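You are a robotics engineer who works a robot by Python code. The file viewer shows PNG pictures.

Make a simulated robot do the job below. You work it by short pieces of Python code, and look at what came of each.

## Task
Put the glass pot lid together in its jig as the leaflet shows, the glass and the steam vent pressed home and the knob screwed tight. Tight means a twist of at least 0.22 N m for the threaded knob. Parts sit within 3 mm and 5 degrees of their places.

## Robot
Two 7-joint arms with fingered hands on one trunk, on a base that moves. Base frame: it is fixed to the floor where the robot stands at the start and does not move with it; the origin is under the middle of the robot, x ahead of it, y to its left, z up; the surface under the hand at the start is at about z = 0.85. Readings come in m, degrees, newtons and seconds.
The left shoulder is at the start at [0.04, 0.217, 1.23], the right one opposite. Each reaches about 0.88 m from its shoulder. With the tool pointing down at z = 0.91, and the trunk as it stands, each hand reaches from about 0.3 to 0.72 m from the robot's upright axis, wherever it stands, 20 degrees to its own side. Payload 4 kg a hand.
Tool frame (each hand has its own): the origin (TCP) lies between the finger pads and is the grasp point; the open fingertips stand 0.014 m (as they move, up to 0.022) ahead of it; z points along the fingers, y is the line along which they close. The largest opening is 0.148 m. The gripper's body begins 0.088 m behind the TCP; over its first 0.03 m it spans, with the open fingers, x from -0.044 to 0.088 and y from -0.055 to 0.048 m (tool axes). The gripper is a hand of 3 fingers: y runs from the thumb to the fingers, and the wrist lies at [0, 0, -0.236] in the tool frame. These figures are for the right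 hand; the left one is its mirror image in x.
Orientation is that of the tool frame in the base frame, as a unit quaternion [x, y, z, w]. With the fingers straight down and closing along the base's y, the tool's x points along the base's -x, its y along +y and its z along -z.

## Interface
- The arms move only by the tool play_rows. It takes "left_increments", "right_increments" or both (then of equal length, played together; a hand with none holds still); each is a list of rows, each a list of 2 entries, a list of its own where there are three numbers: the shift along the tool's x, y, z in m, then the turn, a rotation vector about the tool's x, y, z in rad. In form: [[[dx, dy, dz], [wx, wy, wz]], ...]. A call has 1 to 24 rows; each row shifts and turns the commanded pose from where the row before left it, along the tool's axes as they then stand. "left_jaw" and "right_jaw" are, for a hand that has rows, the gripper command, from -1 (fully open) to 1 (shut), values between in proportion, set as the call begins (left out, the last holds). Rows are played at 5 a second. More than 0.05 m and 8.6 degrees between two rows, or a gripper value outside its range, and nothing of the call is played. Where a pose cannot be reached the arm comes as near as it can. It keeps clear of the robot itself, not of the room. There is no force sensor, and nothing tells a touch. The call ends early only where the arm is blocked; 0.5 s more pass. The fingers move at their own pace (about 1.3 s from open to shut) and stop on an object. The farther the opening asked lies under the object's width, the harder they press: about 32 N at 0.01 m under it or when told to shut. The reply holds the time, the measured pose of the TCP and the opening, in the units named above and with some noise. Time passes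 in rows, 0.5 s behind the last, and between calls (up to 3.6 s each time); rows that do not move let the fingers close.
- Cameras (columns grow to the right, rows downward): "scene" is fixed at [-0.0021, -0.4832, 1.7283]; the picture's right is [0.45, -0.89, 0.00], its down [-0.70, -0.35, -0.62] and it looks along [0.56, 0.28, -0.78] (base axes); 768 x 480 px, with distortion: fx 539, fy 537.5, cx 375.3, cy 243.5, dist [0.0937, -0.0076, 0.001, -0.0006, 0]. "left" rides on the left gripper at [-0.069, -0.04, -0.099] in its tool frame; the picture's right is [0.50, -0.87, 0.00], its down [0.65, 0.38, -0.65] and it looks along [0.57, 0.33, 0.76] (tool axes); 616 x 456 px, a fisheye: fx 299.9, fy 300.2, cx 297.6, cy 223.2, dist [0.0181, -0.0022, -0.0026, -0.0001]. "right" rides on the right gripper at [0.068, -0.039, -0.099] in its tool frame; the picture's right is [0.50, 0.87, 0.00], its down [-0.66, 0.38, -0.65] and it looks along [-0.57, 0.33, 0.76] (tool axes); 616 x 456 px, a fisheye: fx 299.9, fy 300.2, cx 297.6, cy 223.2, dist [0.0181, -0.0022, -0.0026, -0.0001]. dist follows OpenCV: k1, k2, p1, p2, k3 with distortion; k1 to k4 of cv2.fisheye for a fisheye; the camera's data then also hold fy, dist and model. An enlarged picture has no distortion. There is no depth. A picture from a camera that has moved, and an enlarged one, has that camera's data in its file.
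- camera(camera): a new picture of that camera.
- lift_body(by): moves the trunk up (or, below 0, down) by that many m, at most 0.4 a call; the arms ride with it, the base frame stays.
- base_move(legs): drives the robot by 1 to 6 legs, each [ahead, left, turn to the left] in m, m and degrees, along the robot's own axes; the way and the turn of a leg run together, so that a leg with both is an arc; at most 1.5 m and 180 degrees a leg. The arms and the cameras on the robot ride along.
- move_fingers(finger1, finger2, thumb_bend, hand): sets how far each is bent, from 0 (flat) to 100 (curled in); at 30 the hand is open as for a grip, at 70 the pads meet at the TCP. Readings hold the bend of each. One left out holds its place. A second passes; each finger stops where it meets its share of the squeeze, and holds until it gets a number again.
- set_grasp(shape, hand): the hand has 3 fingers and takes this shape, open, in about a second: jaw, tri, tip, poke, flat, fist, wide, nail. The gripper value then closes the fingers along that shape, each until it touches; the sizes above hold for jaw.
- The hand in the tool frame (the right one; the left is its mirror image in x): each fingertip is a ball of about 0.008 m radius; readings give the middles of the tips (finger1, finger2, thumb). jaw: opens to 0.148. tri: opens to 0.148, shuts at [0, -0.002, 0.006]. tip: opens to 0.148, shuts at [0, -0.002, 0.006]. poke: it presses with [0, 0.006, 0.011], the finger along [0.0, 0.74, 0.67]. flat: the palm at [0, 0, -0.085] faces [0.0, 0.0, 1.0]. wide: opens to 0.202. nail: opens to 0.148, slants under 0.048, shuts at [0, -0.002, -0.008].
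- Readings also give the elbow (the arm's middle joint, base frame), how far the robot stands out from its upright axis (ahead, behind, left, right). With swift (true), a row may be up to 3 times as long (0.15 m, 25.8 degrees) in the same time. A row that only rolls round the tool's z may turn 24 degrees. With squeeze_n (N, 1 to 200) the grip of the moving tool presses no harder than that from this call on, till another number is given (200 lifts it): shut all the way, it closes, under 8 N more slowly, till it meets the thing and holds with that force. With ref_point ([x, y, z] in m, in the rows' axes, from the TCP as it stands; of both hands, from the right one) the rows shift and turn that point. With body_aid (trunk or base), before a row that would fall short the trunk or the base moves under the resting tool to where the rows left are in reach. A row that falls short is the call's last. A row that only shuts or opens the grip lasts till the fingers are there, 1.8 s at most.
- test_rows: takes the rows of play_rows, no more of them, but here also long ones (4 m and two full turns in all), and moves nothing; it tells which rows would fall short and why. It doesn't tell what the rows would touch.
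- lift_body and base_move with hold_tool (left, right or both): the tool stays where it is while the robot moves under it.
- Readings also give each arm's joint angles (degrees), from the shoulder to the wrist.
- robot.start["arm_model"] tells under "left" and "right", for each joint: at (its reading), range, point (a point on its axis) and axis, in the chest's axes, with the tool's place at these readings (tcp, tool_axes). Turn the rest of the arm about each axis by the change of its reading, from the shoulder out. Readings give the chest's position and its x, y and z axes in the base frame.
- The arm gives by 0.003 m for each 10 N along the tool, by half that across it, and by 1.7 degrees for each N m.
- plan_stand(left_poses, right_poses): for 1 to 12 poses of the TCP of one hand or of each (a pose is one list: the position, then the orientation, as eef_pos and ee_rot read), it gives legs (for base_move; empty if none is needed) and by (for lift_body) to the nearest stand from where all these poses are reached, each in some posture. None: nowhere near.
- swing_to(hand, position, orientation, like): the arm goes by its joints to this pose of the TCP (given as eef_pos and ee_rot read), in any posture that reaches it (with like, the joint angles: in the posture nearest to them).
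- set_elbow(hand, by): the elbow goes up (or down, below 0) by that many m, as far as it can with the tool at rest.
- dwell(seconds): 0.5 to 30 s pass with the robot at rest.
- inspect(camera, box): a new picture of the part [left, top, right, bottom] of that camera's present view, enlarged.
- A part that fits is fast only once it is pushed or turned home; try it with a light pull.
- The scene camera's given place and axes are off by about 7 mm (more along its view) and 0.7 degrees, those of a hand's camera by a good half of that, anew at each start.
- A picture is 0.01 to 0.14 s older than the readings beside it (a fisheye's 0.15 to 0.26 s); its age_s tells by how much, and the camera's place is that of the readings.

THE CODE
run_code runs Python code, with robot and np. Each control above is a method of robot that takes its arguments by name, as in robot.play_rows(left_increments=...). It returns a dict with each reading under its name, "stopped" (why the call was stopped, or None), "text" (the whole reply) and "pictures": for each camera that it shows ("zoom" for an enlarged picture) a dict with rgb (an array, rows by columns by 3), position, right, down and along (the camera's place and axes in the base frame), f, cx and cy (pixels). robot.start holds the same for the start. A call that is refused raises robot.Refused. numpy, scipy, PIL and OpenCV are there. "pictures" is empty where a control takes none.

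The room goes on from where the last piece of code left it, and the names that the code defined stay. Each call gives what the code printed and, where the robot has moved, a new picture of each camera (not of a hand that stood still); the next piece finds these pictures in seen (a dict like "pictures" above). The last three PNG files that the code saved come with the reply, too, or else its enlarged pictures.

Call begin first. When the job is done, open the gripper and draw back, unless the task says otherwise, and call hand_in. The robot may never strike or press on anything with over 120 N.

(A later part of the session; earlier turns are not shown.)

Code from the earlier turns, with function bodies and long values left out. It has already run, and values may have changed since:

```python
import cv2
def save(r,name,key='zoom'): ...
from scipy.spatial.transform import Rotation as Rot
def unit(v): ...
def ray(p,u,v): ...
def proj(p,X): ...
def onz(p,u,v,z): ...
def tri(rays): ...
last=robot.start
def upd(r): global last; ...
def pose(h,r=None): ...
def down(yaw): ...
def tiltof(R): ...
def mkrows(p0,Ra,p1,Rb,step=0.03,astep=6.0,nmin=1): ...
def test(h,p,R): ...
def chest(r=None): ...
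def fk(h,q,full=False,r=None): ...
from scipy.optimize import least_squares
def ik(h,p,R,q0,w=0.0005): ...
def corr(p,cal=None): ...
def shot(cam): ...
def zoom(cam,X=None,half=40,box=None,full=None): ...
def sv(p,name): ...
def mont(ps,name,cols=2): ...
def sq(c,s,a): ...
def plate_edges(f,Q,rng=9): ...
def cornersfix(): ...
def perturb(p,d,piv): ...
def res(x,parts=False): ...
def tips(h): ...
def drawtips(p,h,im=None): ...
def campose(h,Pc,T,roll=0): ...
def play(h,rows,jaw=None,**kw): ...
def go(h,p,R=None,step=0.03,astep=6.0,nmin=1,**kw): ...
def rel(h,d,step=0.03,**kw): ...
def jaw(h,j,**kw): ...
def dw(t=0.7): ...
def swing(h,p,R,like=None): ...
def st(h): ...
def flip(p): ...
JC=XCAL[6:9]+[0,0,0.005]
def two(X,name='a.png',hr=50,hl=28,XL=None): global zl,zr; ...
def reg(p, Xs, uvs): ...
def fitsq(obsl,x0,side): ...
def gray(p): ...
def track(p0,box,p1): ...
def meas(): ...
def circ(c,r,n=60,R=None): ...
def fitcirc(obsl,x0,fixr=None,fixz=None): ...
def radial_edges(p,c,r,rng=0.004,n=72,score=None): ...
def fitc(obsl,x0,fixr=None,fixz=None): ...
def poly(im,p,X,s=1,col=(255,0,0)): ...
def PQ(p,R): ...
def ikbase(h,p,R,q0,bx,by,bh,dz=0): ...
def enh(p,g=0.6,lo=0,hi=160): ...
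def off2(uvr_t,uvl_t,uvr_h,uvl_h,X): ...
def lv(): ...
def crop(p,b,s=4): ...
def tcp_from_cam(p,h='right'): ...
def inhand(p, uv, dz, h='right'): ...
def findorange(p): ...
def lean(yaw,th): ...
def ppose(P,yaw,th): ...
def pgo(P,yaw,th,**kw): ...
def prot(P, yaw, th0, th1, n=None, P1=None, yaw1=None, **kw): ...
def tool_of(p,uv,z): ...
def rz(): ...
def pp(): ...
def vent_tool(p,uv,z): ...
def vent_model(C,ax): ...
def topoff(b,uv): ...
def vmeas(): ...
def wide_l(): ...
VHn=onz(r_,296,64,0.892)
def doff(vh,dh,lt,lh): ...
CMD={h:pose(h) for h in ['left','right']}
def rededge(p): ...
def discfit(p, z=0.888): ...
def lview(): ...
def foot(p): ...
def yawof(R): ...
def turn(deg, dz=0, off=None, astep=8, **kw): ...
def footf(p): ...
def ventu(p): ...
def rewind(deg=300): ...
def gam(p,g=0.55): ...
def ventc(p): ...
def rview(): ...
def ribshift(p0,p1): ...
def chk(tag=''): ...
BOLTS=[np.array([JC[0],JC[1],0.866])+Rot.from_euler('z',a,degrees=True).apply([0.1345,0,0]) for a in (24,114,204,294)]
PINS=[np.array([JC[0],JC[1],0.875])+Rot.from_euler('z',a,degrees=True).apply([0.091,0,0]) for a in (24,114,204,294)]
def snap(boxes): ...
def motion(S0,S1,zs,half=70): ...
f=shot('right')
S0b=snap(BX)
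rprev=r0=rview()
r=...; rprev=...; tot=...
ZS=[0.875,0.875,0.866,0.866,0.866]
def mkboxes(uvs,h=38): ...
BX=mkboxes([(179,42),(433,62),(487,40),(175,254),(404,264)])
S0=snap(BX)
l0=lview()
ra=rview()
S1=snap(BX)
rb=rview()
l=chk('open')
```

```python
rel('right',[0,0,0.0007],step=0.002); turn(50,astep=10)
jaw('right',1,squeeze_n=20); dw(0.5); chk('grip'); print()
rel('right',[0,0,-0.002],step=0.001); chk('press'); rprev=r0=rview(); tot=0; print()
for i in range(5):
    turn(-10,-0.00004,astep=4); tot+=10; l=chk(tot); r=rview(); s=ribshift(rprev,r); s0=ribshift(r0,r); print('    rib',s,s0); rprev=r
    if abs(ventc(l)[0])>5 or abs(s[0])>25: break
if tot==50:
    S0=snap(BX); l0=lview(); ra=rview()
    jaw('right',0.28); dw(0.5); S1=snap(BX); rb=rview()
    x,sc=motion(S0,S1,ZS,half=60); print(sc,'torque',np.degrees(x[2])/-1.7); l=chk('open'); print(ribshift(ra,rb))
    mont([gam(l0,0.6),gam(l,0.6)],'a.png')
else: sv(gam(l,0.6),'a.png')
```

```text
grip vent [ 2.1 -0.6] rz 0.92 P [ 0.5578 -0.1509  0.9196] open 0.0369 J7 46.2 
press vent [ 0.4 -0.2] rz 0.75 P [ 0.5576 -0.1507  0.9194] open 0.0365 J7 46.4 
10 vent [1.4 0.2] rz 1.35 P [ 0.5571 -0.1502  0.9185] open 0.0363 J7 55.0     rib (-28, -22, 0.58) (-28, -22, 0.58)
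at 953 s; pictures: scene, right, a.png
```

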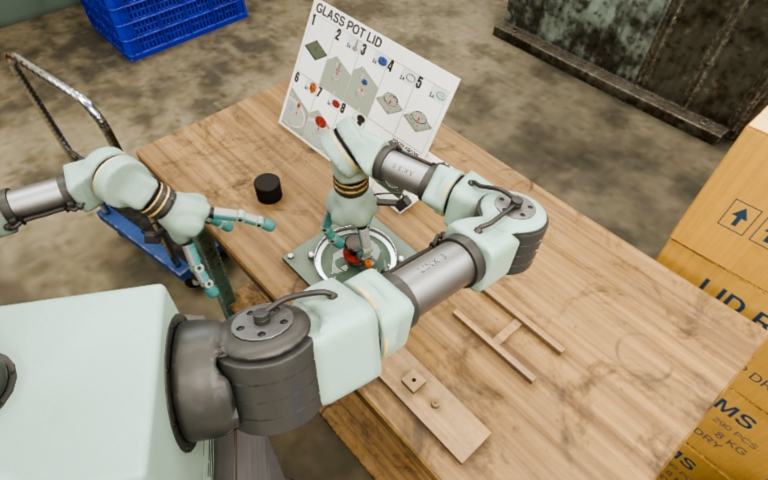

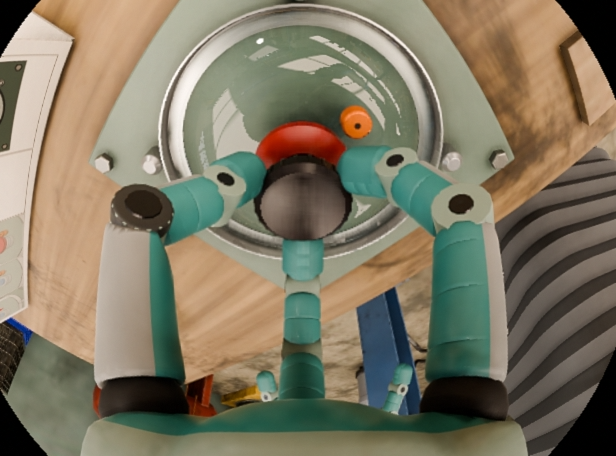

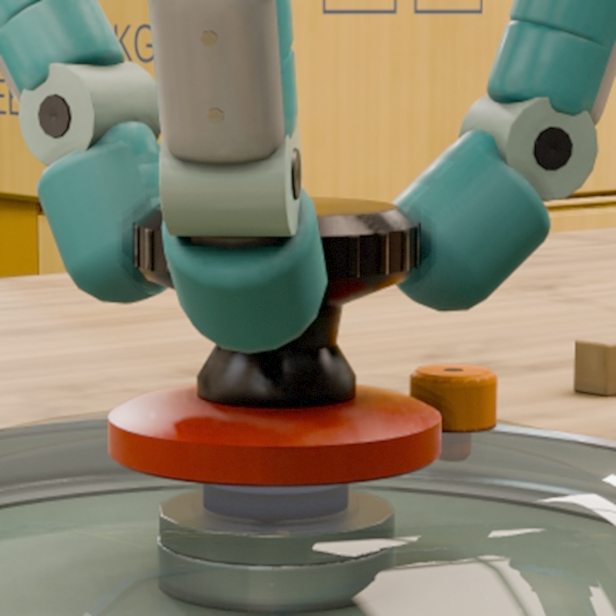

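```python
ims=[gam(r0,0.5),gam(rprev,0.5)]
for i in range(4):
    turn(-5,-0.00002,astep=2.5); tot+=5; l=chk(tot); r=rview(); s=ribshift(rprev,r); print('    rib',s); rprev=r; ims.append(gam(r,0.5))
    if abs(ventc(l)[0])>5: break
mont([i[60:330] for i in ims],'a.png',2); sv(gam(l,0.6),'b.png')
```

```text
15 vent [2.1 0.3] rz 1.39 P [ 0.5572 -0.1505  0.9185] open 0.0363 J7 59.9     rib (5, 7, 0.81)
20 vent [4.  0.5] rz 1.49 P [ 0.557  -0.1505  0.9189] open 0.0364 J7 64.2     rib (0, 2, 0.91)
25 vent [5.  0.8] rz 1.24 P [ 0.5569 -0.1505  0.919 ] open 0.0364 J7 69.2     rib (-2, 0, 0.87)
30 vent [6.8 0.9] rz 1.34 P [ 0.5569 -0.1506  0.919 ] open 0.0364 J7 73.6     rib (-2, 1, 0.93)
at 959 s; pictures: scene, right, a.png, b.png
```

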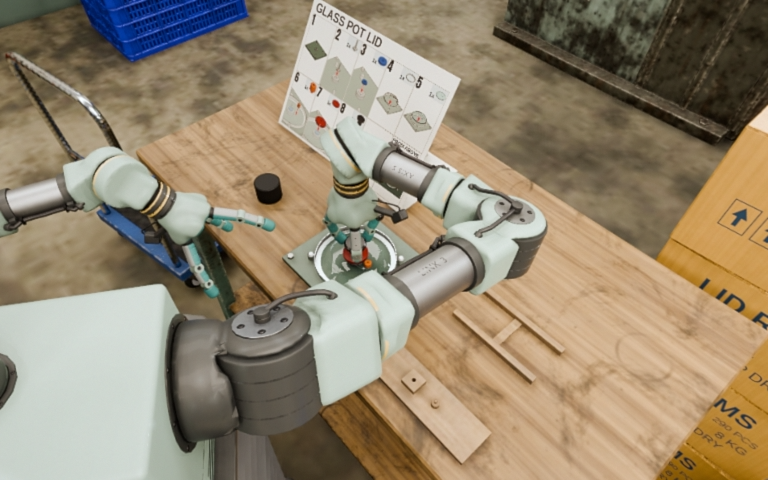

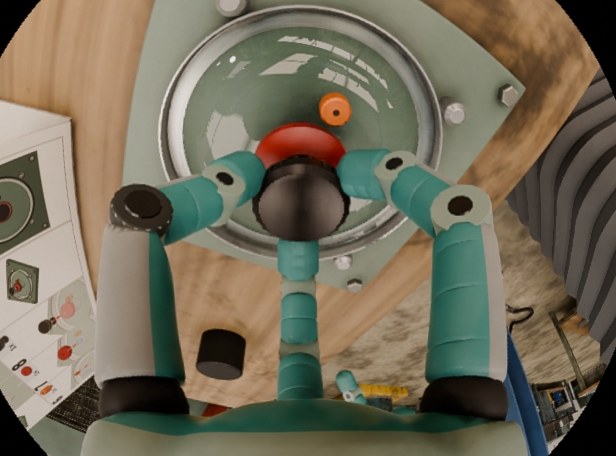

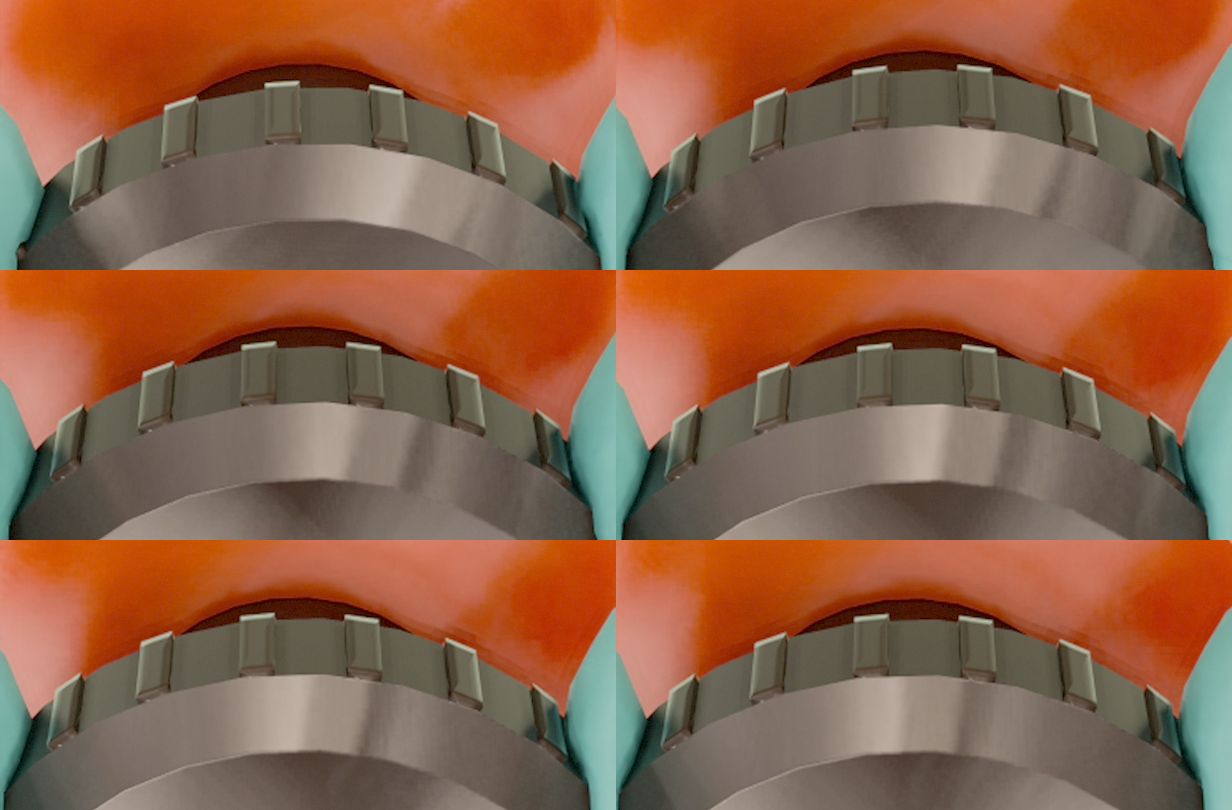

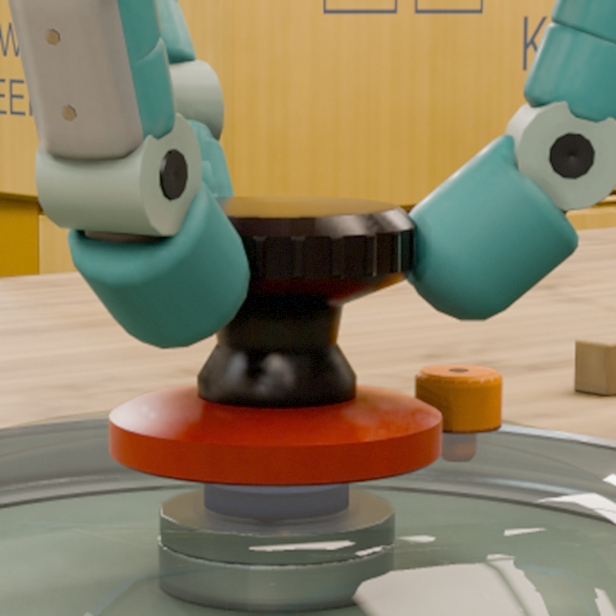

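```python
def autoboxes():
    f=shot('right'); uv=[];zs=[]
    for X in BOLTS+PINS:
        u,v=proj(f,X)
        if 40<u<576 and 30<v<300 and not (v>140 and (75<u<275 or 335<u<505) and v<235) and not (v>=235 and (85<u<185 or 420<u<520 or 272<u<328)):
            uv.append((u,v)); zs.append(X[2])
    return mkboxes(uv),zs
BX,ZS=autoboxes(); print(len(BX))
BX=BX+mkboxes([(221,354)]); ZS=ZS+[0.885]
def springback():
    S0=snap(BX); l0=lview(); ra=rview()
    jaw('right',0.28); dw(0.5); S1=snap(BX); rb=rview()
    x,sc=motion(S0,S1,ZS,half=60); print(sc,'torque',round(np.degrees(x[2])/-1.7,3)); l=chk('open'); print(ribshift(ra,rb))
    return l0,l
l0,l=springback()
z1=zoom('right',box=[215,0,535,300]); sv(z1,'b.png')
mont([gam(l0,0.6),gam(l,0.6)],'a.png')
```

```text
4
hand rot deg [ 0.051  0.23  -0.585] shift mm [-0.69 -0.61 -1.71] res 0.2
[([5.0, 10.0], 1.0), ([-0.10000000149011612, -5.099999904632568], 0.99), ([1.399999976158142, 12.899999618530273], 0.99), ([-4.599999904632568, 0.6000000238418579], 0.99), ([8.699999809265137, 14.800000190734863], 0.99)] torque 0.344
open vent [6.5 0.6] rz 0.93 P [ 0.5566 -0.1515  0.9168] open 0.0543 J7 74.2 (-22, 25, 0.77)
at 962 s; pictures: scene, right, b.png, a.png
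```

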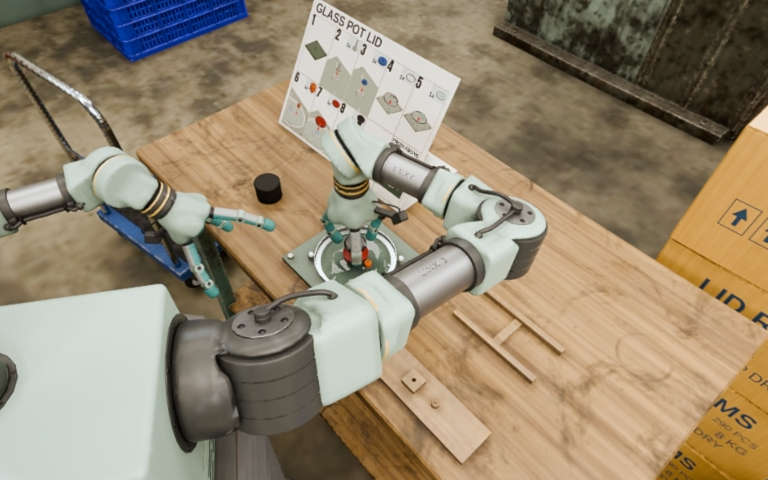

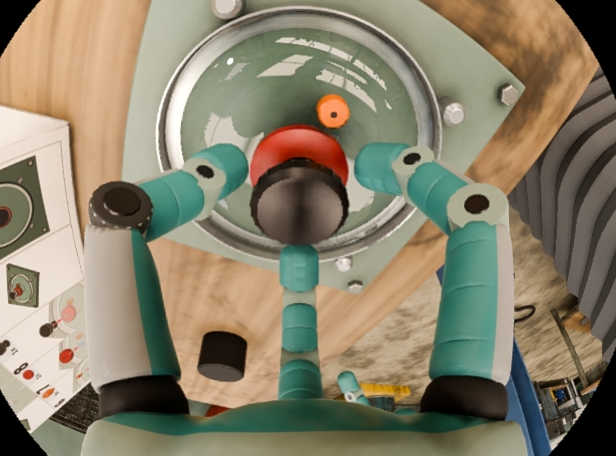

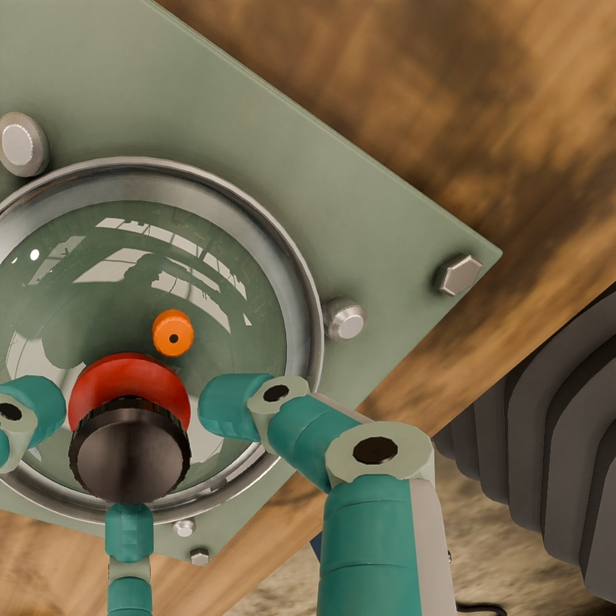

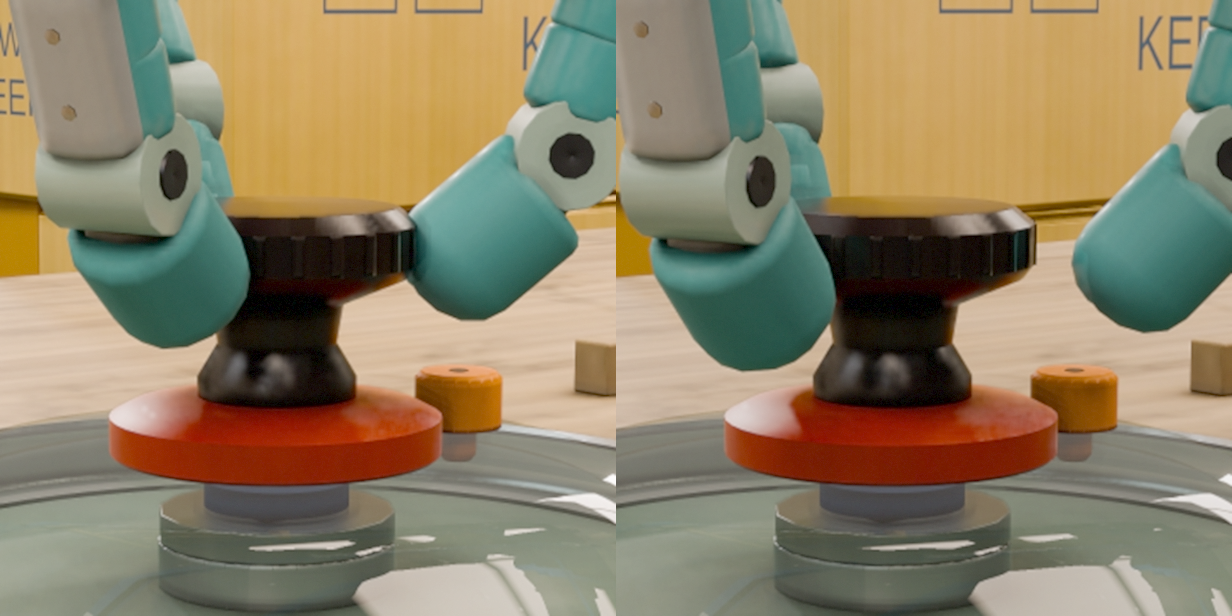

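```python
def blobc(p,half=120,dark=True):
    im=p['rgb'].astype(float); R_=im[...,0]
    m=(R_<95).astype(np.uint8); n,lab,stt,cen=cv2.connectedComponentsWithStats(m)
    best=None
    for k in range(1,n):
        a=stt[k,4]; w,h=stt[k,2],stt[k,3]
        if 150<a<6000 and 0.6<w/h<1.6 and a>0.65*w*h:
            d=np.hypot(*(cen[k]-308))
            if best is None or d<best[0]: best=(d,cen[k])
    return None if best is None else best[1]
rel('right',[0,0,0.0005],step=0.002); turn(-20,astep=10); dw(0.5); st('right')
f=shot('right')
vv=zoom('right',VHn,38,full=f); pa=zoom('right',PINS[2],38,full=f); pb=zoom('right',PINS[3],38,full=f); pc=zoom('right',PINS[1],38,full=f); pd=zoom('right',PINS[0],38,full=f)
print(blobc(vv)); mont([vv,pa,pb,pc,pd],'a.png',3)
```

```text
right [ 0.5574 -0.1505  0.9166] err mm [-0.4  1.1  5.9] rot err [-0.04  0.11  1.07] yaw 43.1 open 0.0543 bend [56.0, 56.0, 55.0] J [60.0, 61.8, -64.4, 111.1, -141.4, 114.9, 92.3]
[318.1058 333.3579]
at 963 s; pictures: scene, right, a.png
```

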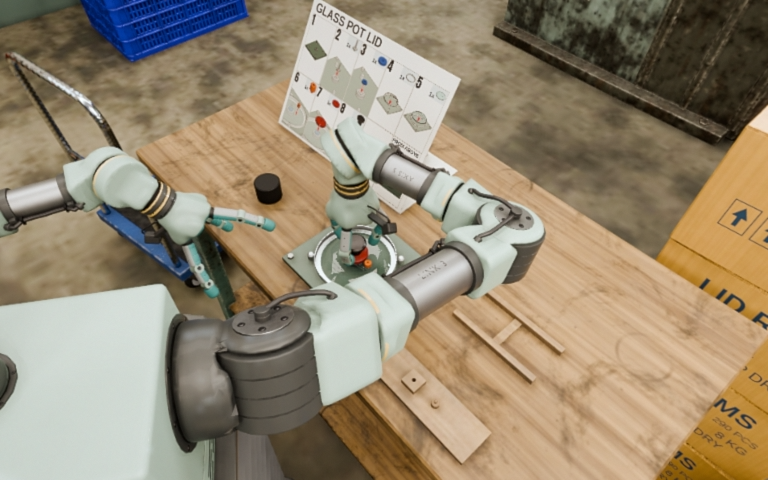

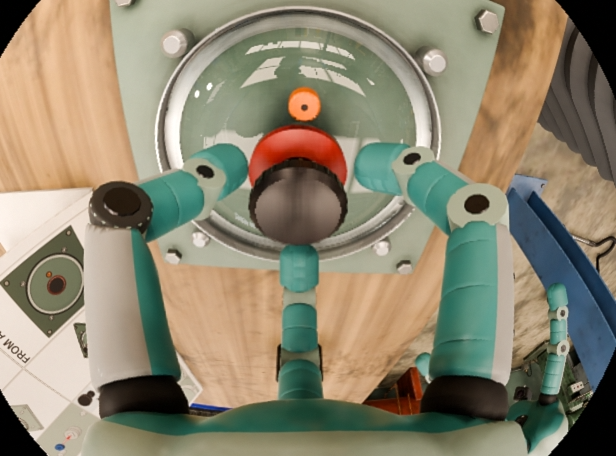

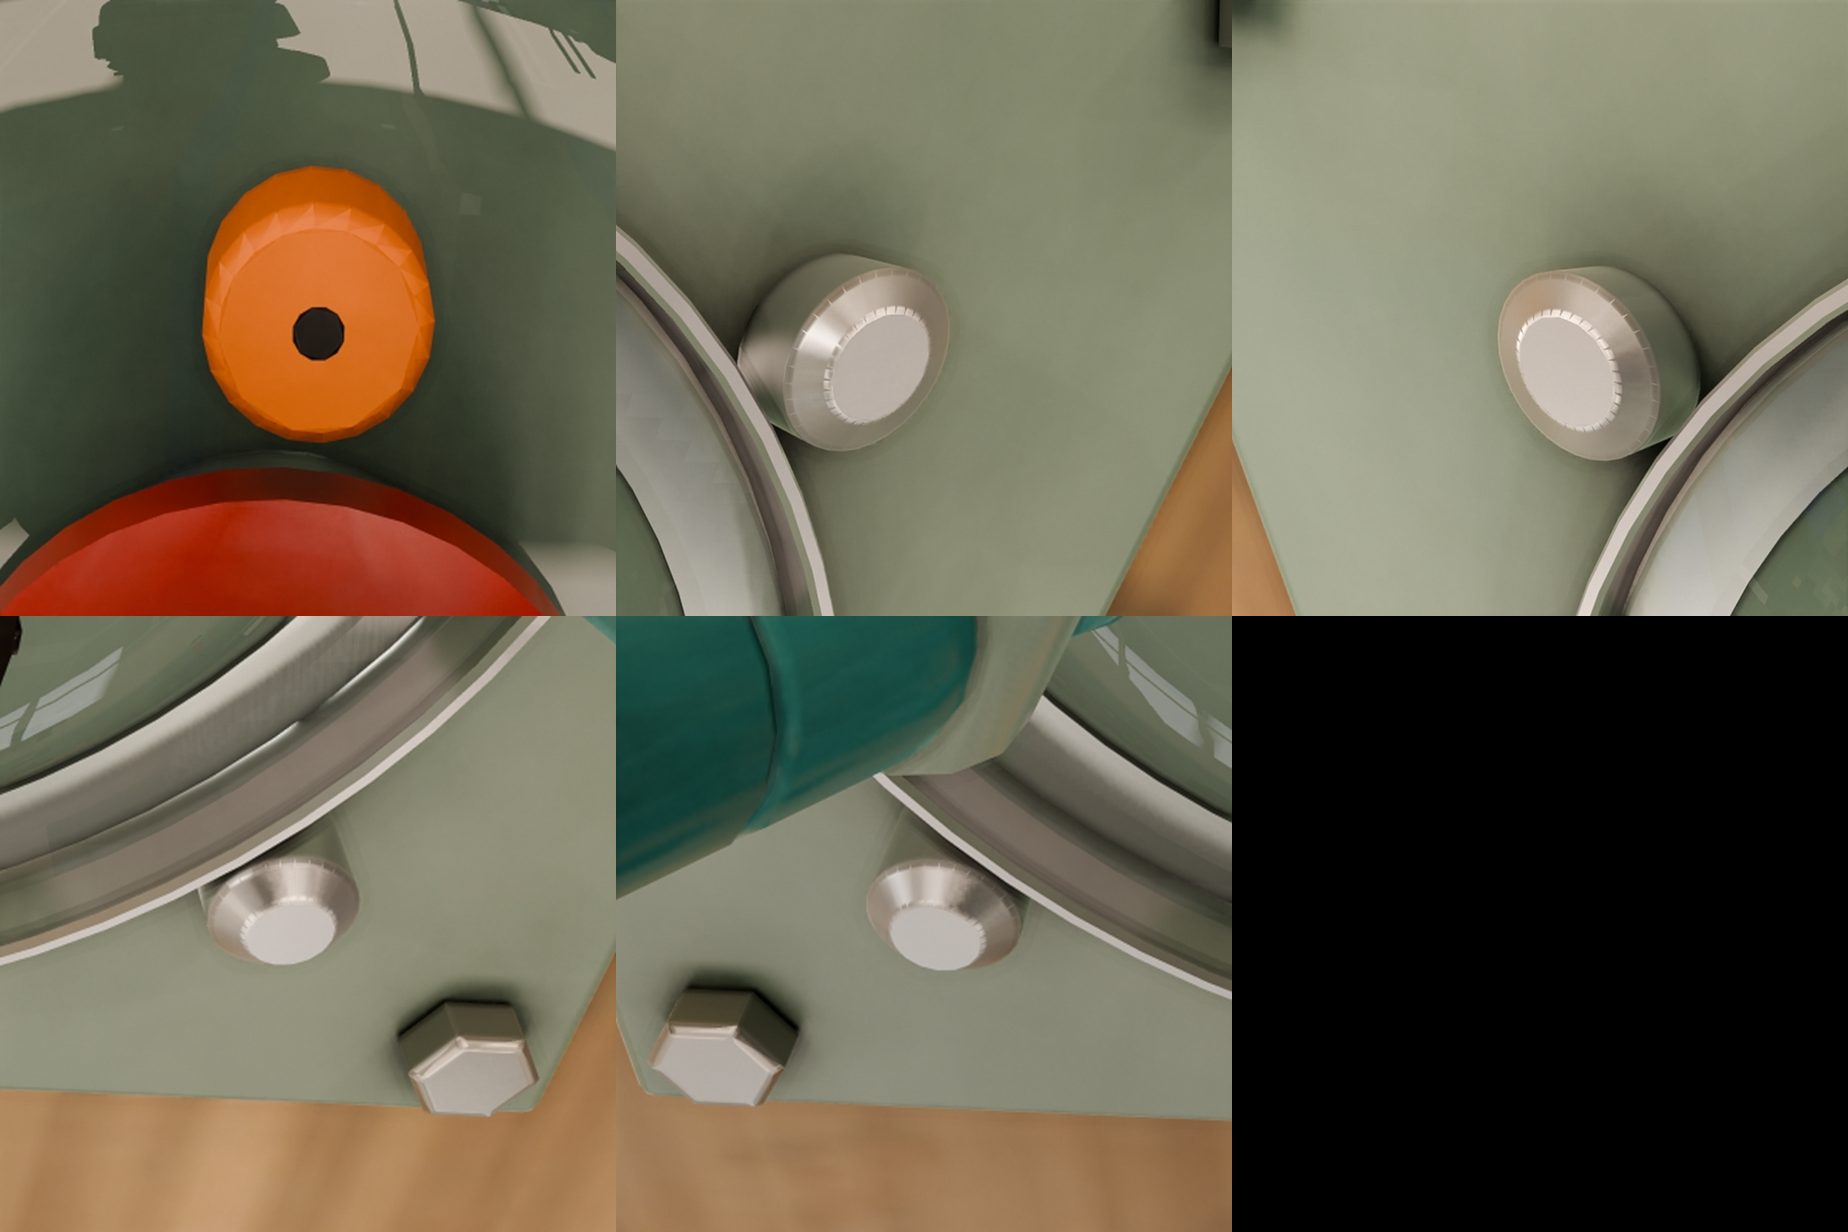

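```python
def ventaz(vv,P4,uv4):
    P=[onz(p,*uv,0.876) for p,uv in zip(P4,uv4)]  # 204,294,114,24
    C=np.mean(P,0); V=onz(vv,*blobc(vv),0.892)
    ax=(P[0]+P[1]-P[2]-P[3])[:2]; a0=np.degrees(np.arctan2(ax[1],ax[0]))%360
    d=(V-C)[:2]; a=np.degrees(np.arctan2(d[1],d[0]))%360
    print('centre',C.round(4),'radii',[round(float(np.linalg.norm((p-C)[:2])),4) for p in P],'jig axis',a0.round(2),'vent',a.round(2),'r',np.linalg.norm(d).round(4),'diff',(a-a0).round(2))
ventaz(vv,[pa,pb,pc,pd],[(881-616,368),(1567-1232,372),(290,935-616),(936-616,938-616)])
```

```text
centre [ 0.5589 -0.1504  0.876 ] radii [0.0915, 0.0915, 0.0917, 0.0912] jig axis 249.16 vent 249.05 r 0.038 diff -0.1
at 963 s; pictures: none, as the robot has not moved
```

```python
rel('right',[0,0,0.0007],step=0.002); turn(30,astep=10)
jaw('right',1,squeeze_n=28); dw(0.5); chk('grip'); print()
rel('right',[0,0,-0.0025],step=0.001); chk('press'); rprev=r0=rview(); tot=0; print()
ims=[gam(r0,0.5)]
for i in range(7):
    turn(-5,-0.00002,astep=2.5); tot+=5; l=chk(tot); r=rview(); s=ribshift(rprev,r); print('    rib',s); rprev=r; ims.append(gam(r,0.5))
    if abs(ventc(l)[0])>12.5 or (i>1 and abs(s[0])>20): break
mont([i[60:330] for i in ims],'a.png',2); sv(gam(l,0.6),'b.png')
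```

```text
grip vent [6.4 0.3] rz 0.75 P [ 0.558  -0.1516  0.916 ] open 0.0375 J7 65.1 
press vent [6.1 0.3] rz 0.75 P [ 0.5584 -0.1512  0.9164] open 0.0383 J7 65.1 
5 vent [8.4 0.4] rz 1.4 P [ 0.5586 -0.1507  0.9164] open 0.0384 J7 68.9     rib (-18, -9, 0.62)
10 vent [12.1  1.3] rz 1.44 P [ 0.5585 -0.1508  0.9164] open 0.0383 J7 73.5     rib (-5, 0, 0.92)
15 vent [12.8  1.8] rz 1.41 P [ 0.5586 -0.1509  0.9163] open 0.0383 J7 78.2     rib (0, 2, 0.96)
at 974 s; pictures: scene, right, a.png, b.png
```

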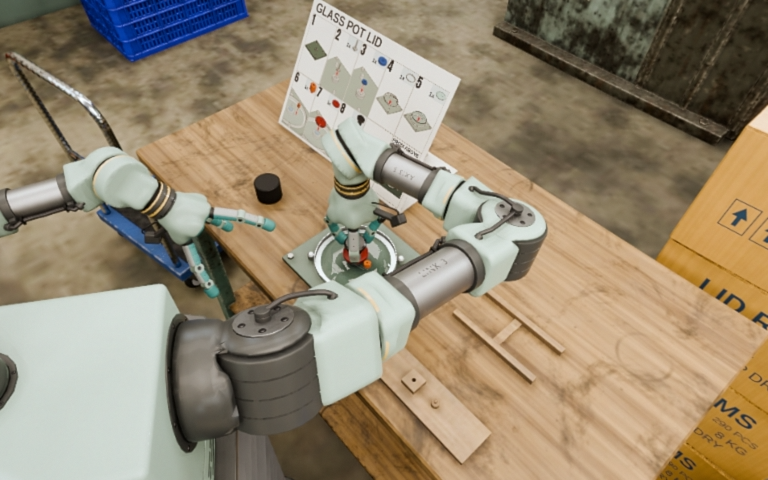

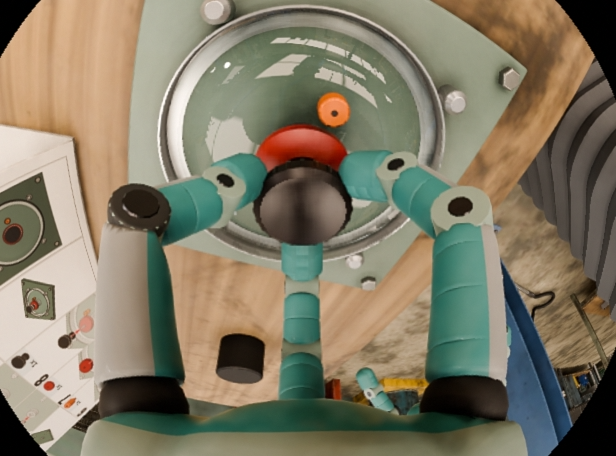

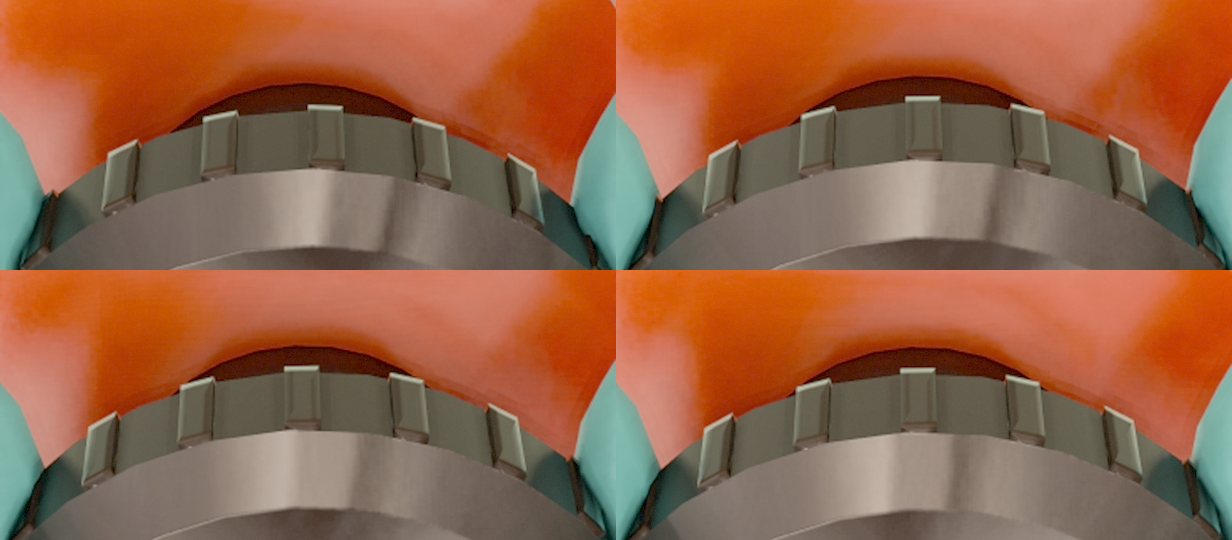

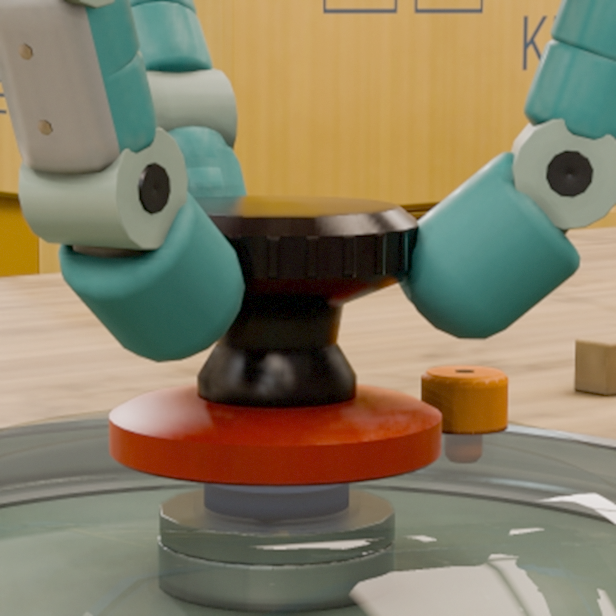

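```python
BX,ZS=autoboxes(); print(len(BX))
BX=BX+mkboxes([(240,357)]); ZS=ZS+[0.885]
l0,l=springback()
mont([gam(l0,0.5),gam(l,0.5)],'a.png')
```

```text
4
hand rot deg [ 0.012  0.124 -0.619] shift mm [-0.86 -0.13 -1.7 ] res 0.3
[([6.300000190734863, 8.399999618530273], 1.0), ([2.0, -9.699999809265137], 0.99), ([2.200000047683716, 10.399999618530273], 0.99), ([-4.099999904632568, -4.199999809265137], 0.99), ([9.100000381469727, 13.699999809265137], 0.99)] torque 0.364
open vent [12.2  1.8] rz 0.9 P [ 0.5572 -0.15    0.9137] open 0.054 J7 78.8 (-26, 17, 0.77)
at 977 s; pictures: scene, right, a.png
```

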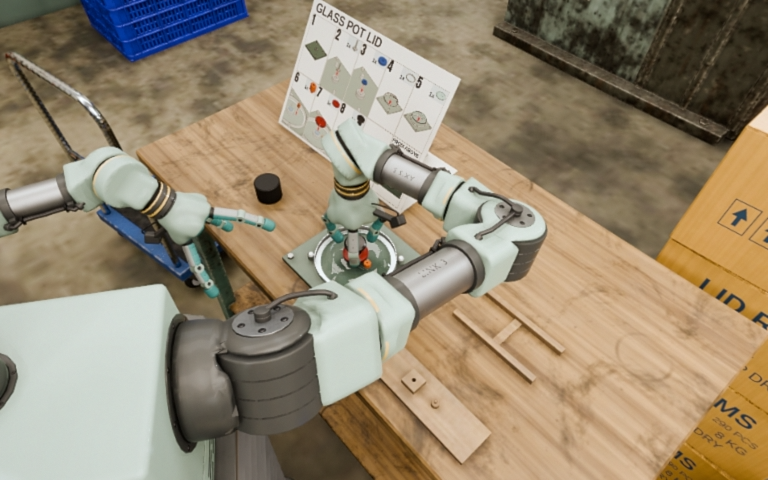

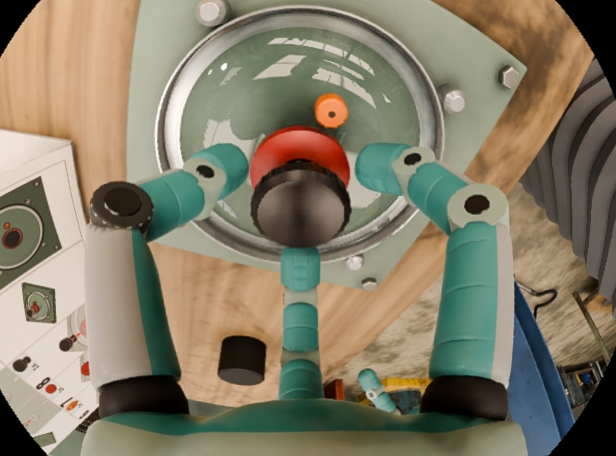

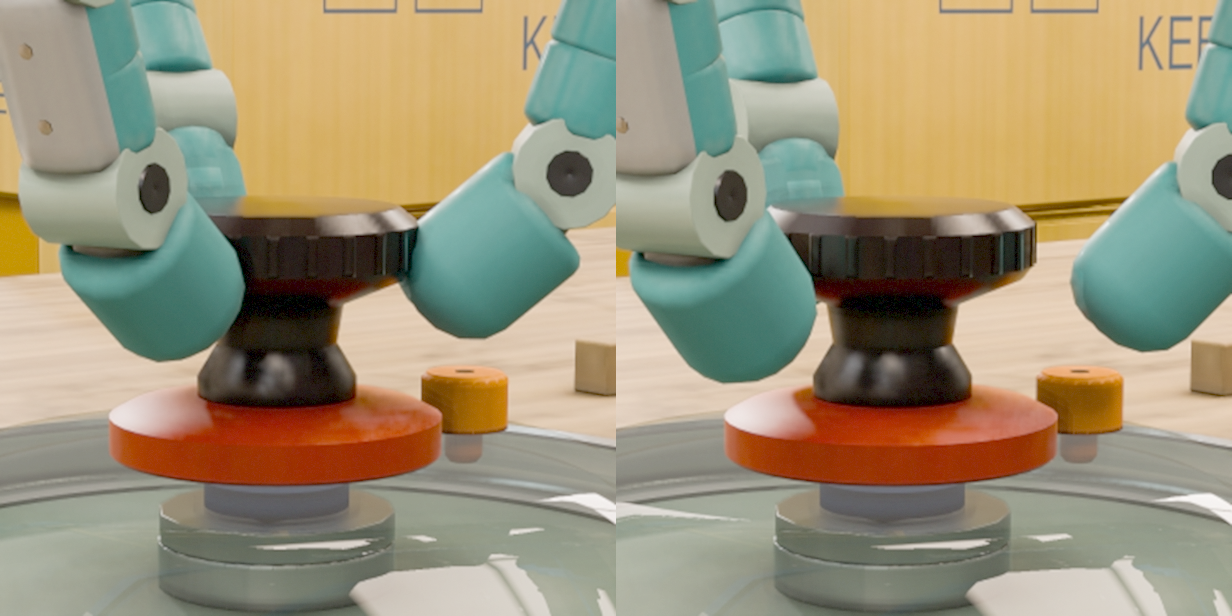

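```python
CMD['right']=(pose('right')[0],CMD['right'][1])
rel('right',[0,0,0.06],step=0.01); st('right')
def lhold(az=159,r=0.070,z=0.874,tilt=40):
    a=np.radians(az); t=np.radians(tilt); e=np.array([np.cos(a),np.sin(a),0])
    zt=-np.sin(t)*e+np.array([0,0,-np.cos(t)]); yt=np.cos(t)*e+np.array([0,0,-np.sin(t)]); xt=np.cross(yt,zt)
    R=Rot.from_matrix(np.stack([xt,yt,zt],1)); return np.array([0.5587,-0.1508,z])+r*e,R
qL=last['left_joint angles']; print(qL)
for az in (159,140):
  for tilt in (35,45):
    P,R=lhold(az,tilt=tilt); print(az,tilt,ik('left',P+[0,0,0.01],R,qL), np.degrees((R*CMD['left'][1].inv()).magnitude()).round())
r=upd(robot.set_grasp(shape='poke',hand='left')); print(last['left_fingertips'],last['left_bend'])
sv(zoom('scene',pose('left')[0],70),'a.png')
```

```text
right [ 0.5575 -0.1517  0.9756] err mm [ 0.3 -1.7  1.9] rot err [0.1  0.05 0.9 ] yaw 57.9 open 0.054 bend [56.0, 56.0, 55.0] J [70.0, 63.3, -66.9, 112.7, -138.0, 121.2, 75.3]
[69.5, 14.8, -82.8, 93.3, -113.0, 65.7, 78.4]
159 35 (array([  82.6,  -17.1, -112.3,   87. , -145.9,   58.3,   50.2]), np.float64(0.0), np.float64(0.0)) 92.0
159 45 (array([  86.7,  -17.6, -122.2,   92.8, -164. ,   51.3,   76.9]), np.float64(0.0002), np.float64(0.0037)) 94.0
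140 35 (array([  81.4,  -11.8, -109.6,   80.7, -123.4,   44.8,   15.2]), np.float64(0.0), np.float64(0.0)) 106.0
140 45 (array([  79.4,   -7.6, -112. ,   85.9, -137.7,   33.7,   31.8]), np.float64(0.0), np.float64(0.0)) 107.0
[[-0.0135, 0.0084, -0.0291], [0.0145, 0.0093, -0.0293], [-0.0003, 0.0043, 0.0047]] [79.0, 78.0, 94.0]
at 980 s; pictures: scene, right, left, a.png
```

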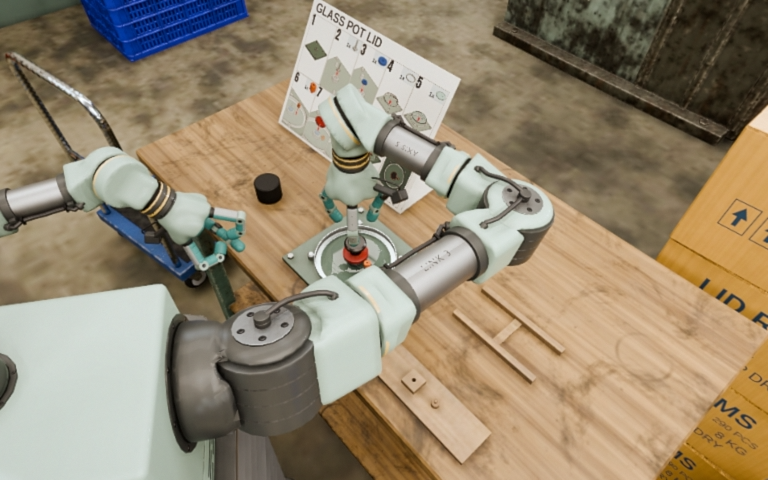

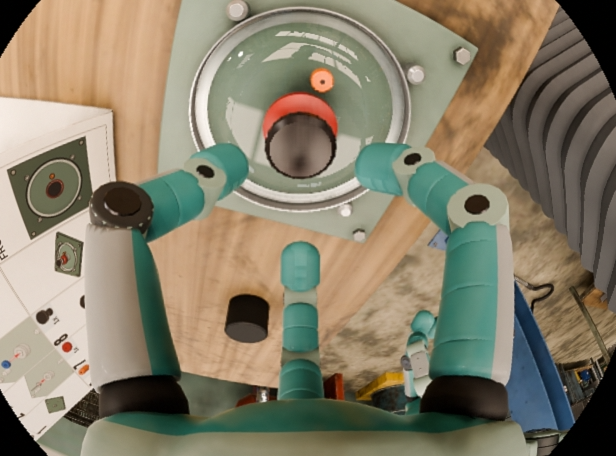

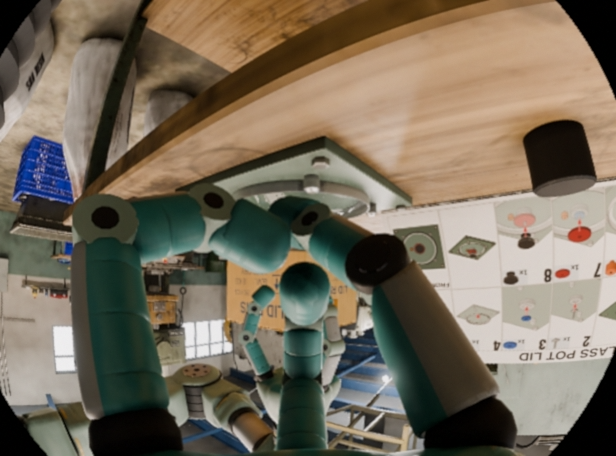

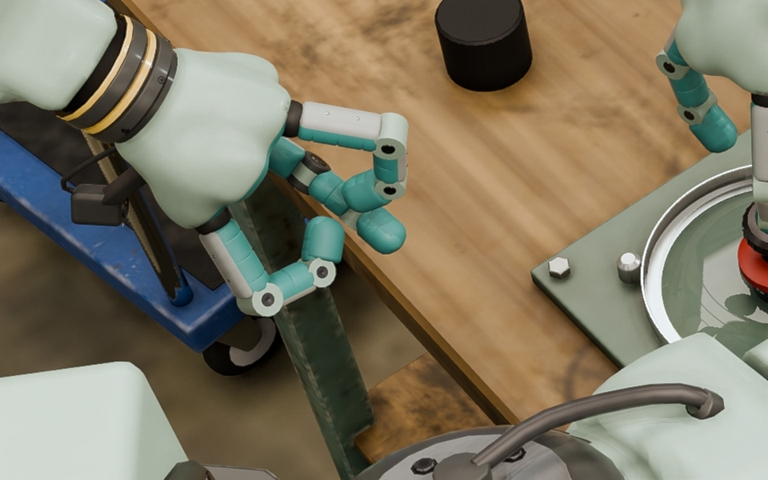

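```python
rel('right',[0,0,0.04],step=0.02)
CMD['left']=pose('left')
PH,RH=lhold(143,0.069,0.874,36)
TH=np.array([-0.0003,0.0043,0.0047])
pH=PH+np.array([0,0,0.009])-RH.apply(TH); print(pH)
e143=np.array([np.cos(np.radians(143)),np.sin(np.radians(143)),0])
pW=pH+0.05*e143+np.array([0,0,0.07])
print(test('left',pW,RH))
```

```text
[ 0.504  -0.1099  0.8893]
every row is in reach
left fingertips at the last pose, as now bent (base frame): [[0.452, -0.05, 0.98], [0.433, -0.077, 0.981], [0.467, -0.082, 0.955]]
at 981 s; pictures: scene, right
```

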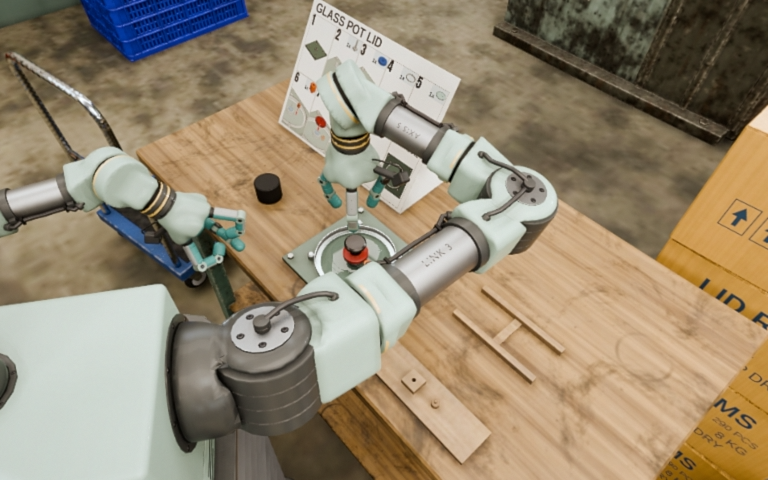

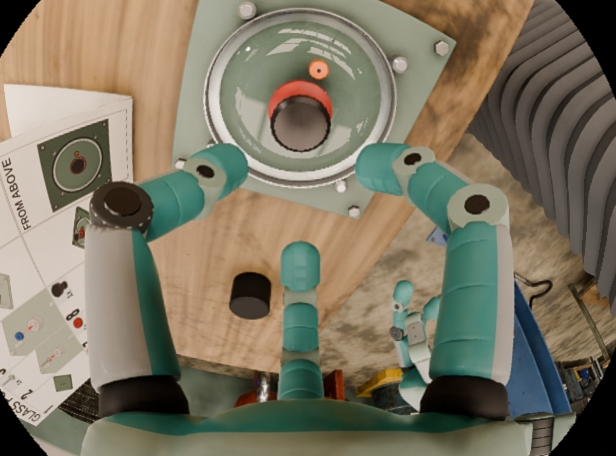

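```python
rel('left',[0,0,0.035],step=0.015)
go('left',pW,RH,step=0.015,astep=5); st('left')
go('left',pH+np.array([0,0,0.022]),RH,step=0.012); dw(0.5); st('left'); print(tips('left'), last['left_elbow'])
sv(zoom('scene',PH,60),'a.png'); sv(zoom('right',PH,70),'b.png')
```

```text
left [ 0.4652 -0.0797  0.9612] err mm [1.1 0.2 1.9] rot err [ 0.29 -0.21  0.19] yaw 47.1 open 0.0003 bend [78.0, 78.0, 91.0] J [88.4, -3.0, -102.9, 101.2, -133.2, 56.4, 26.4]
left [ 0.506  -0.1078  0.9113] err mm [ 2.   2.1 -0. ] rot err [ 0.27 -0.18  0.29] yaw 47.3 open 0.0003 bend [78.0, 78.0, 91.0] J [82.0, -10.6, -105.6, 86.3, -131.8, 51.3, 21.9]
[[ 0.4937 -0.0788  0.9318]
 [ 0.4748 -0.104   0.9312]
 [ 0.5084 -0.1102  0.9065]] [0.2329, 0.1965, 1.1751]
at 989 s; pictures: scene, left, a.png, b.png
```

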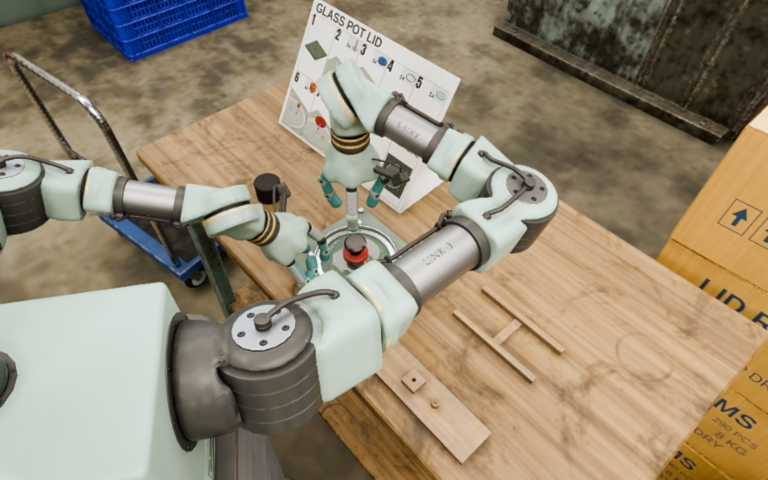

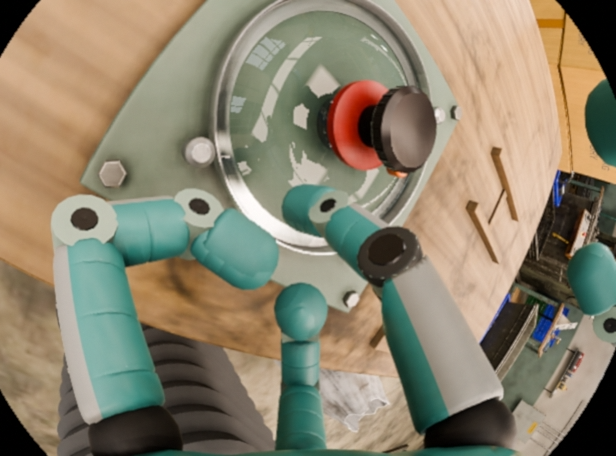

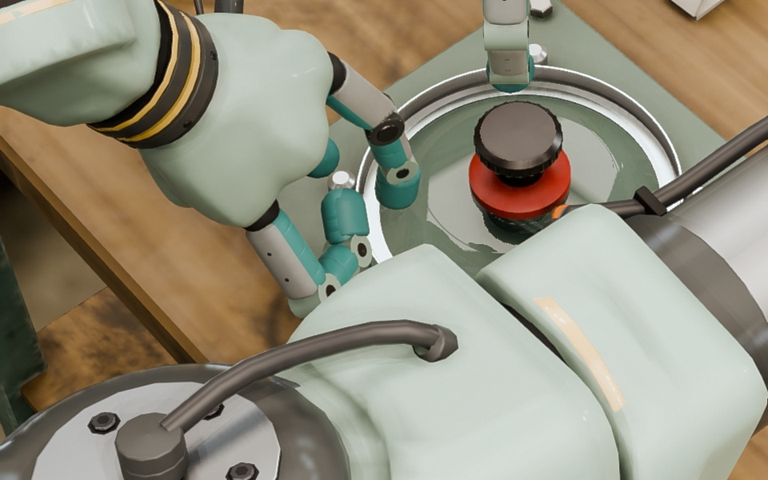

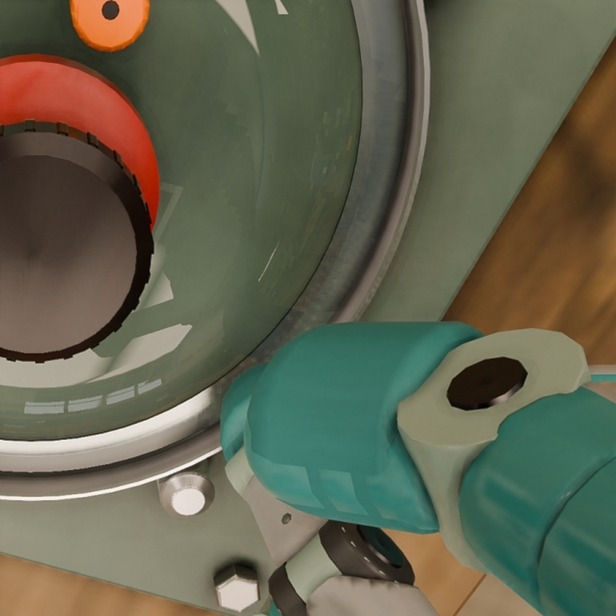

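```python
rel('left',0.003*e143+np.array([0,0,-0.019]),step=0.005); dw(0.5)
LBX=mkboxes([(190,160),(110,180)])
def lsnap(): return zoom('left',box=[150,120,226,196])
def camz(): 
    return np.mean([shot('left')['position'] for i in range(1)],0)
f=shot('left'); u,v=proj(f,PINS[1]); print(u,v)
bx=mkboxes([(u,v)])[0]; s0=zoom('left',box=bx); prev=s0
for i in range(6):
    rel('left',[0,0,-0.0015],step=0.0015); dw(0.5); s1=zoom('left',box=bx)
    print(i,CMD['left'][0][2].round(4),pose('left')[0].round(4),tips('left')[2].round(4),last['left_fingertips'][2],track(prev,(228,228,388,388),s1)); prev=s1
sv(zoom('scene',PH,50),'a.png')
```

```text
210.1760056450641 144.05093502964587
0 0.8908 [ 0.5024 -0.107   0.8915] [ 0.5048 -0.1094  0.8867] [0.0005, 0.0001, 0.0058] (array([ 8.0442, -7.3711], dtype=float32), 1.0)
1 0.8893 [ 0.5033 -0.1073  0.8906] [ 0.5057 -0.1097  0.8858] [0.0005, 0.0001, 0.0058] (array([10.1335,  4.5961], dtype=float32), 1.0)
2 0.8878 [ 0.5035 -0.1079  0.8884] [ 0.5059 -0.1103  0.8836] [0.0005, 0.0001, 0.0058] (array([-13.7431,  -4.2119], dtype=float32), 1.0)
3 0.8863 [ 0.5015 -0.1069  0.8877] [ 0.5039 -0.1093  0.8829] [0.0005, 0.0001, 0.0058] (array([12.0502, -3.6745], dtype=float32), 0.99)
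4 0.8848 [ 0.5018 -0.1074  0.8868] [ 0.504  -0.1087  0.8823] [-0.0003, 0.0006, 0.0051] (array([15.0695, -8.1684], dtype=float32), 0.99)
5 0.8833 [ 0.5018 -0.1074  0.8873] [ 0.5041 -0.1089  0.8824] [-0.0001, 0.0007, 0.0056] (array([1.3673, 4.8892], dtype=float32), 1.0)
at 998 s; pictures: scene, left, a.png
```

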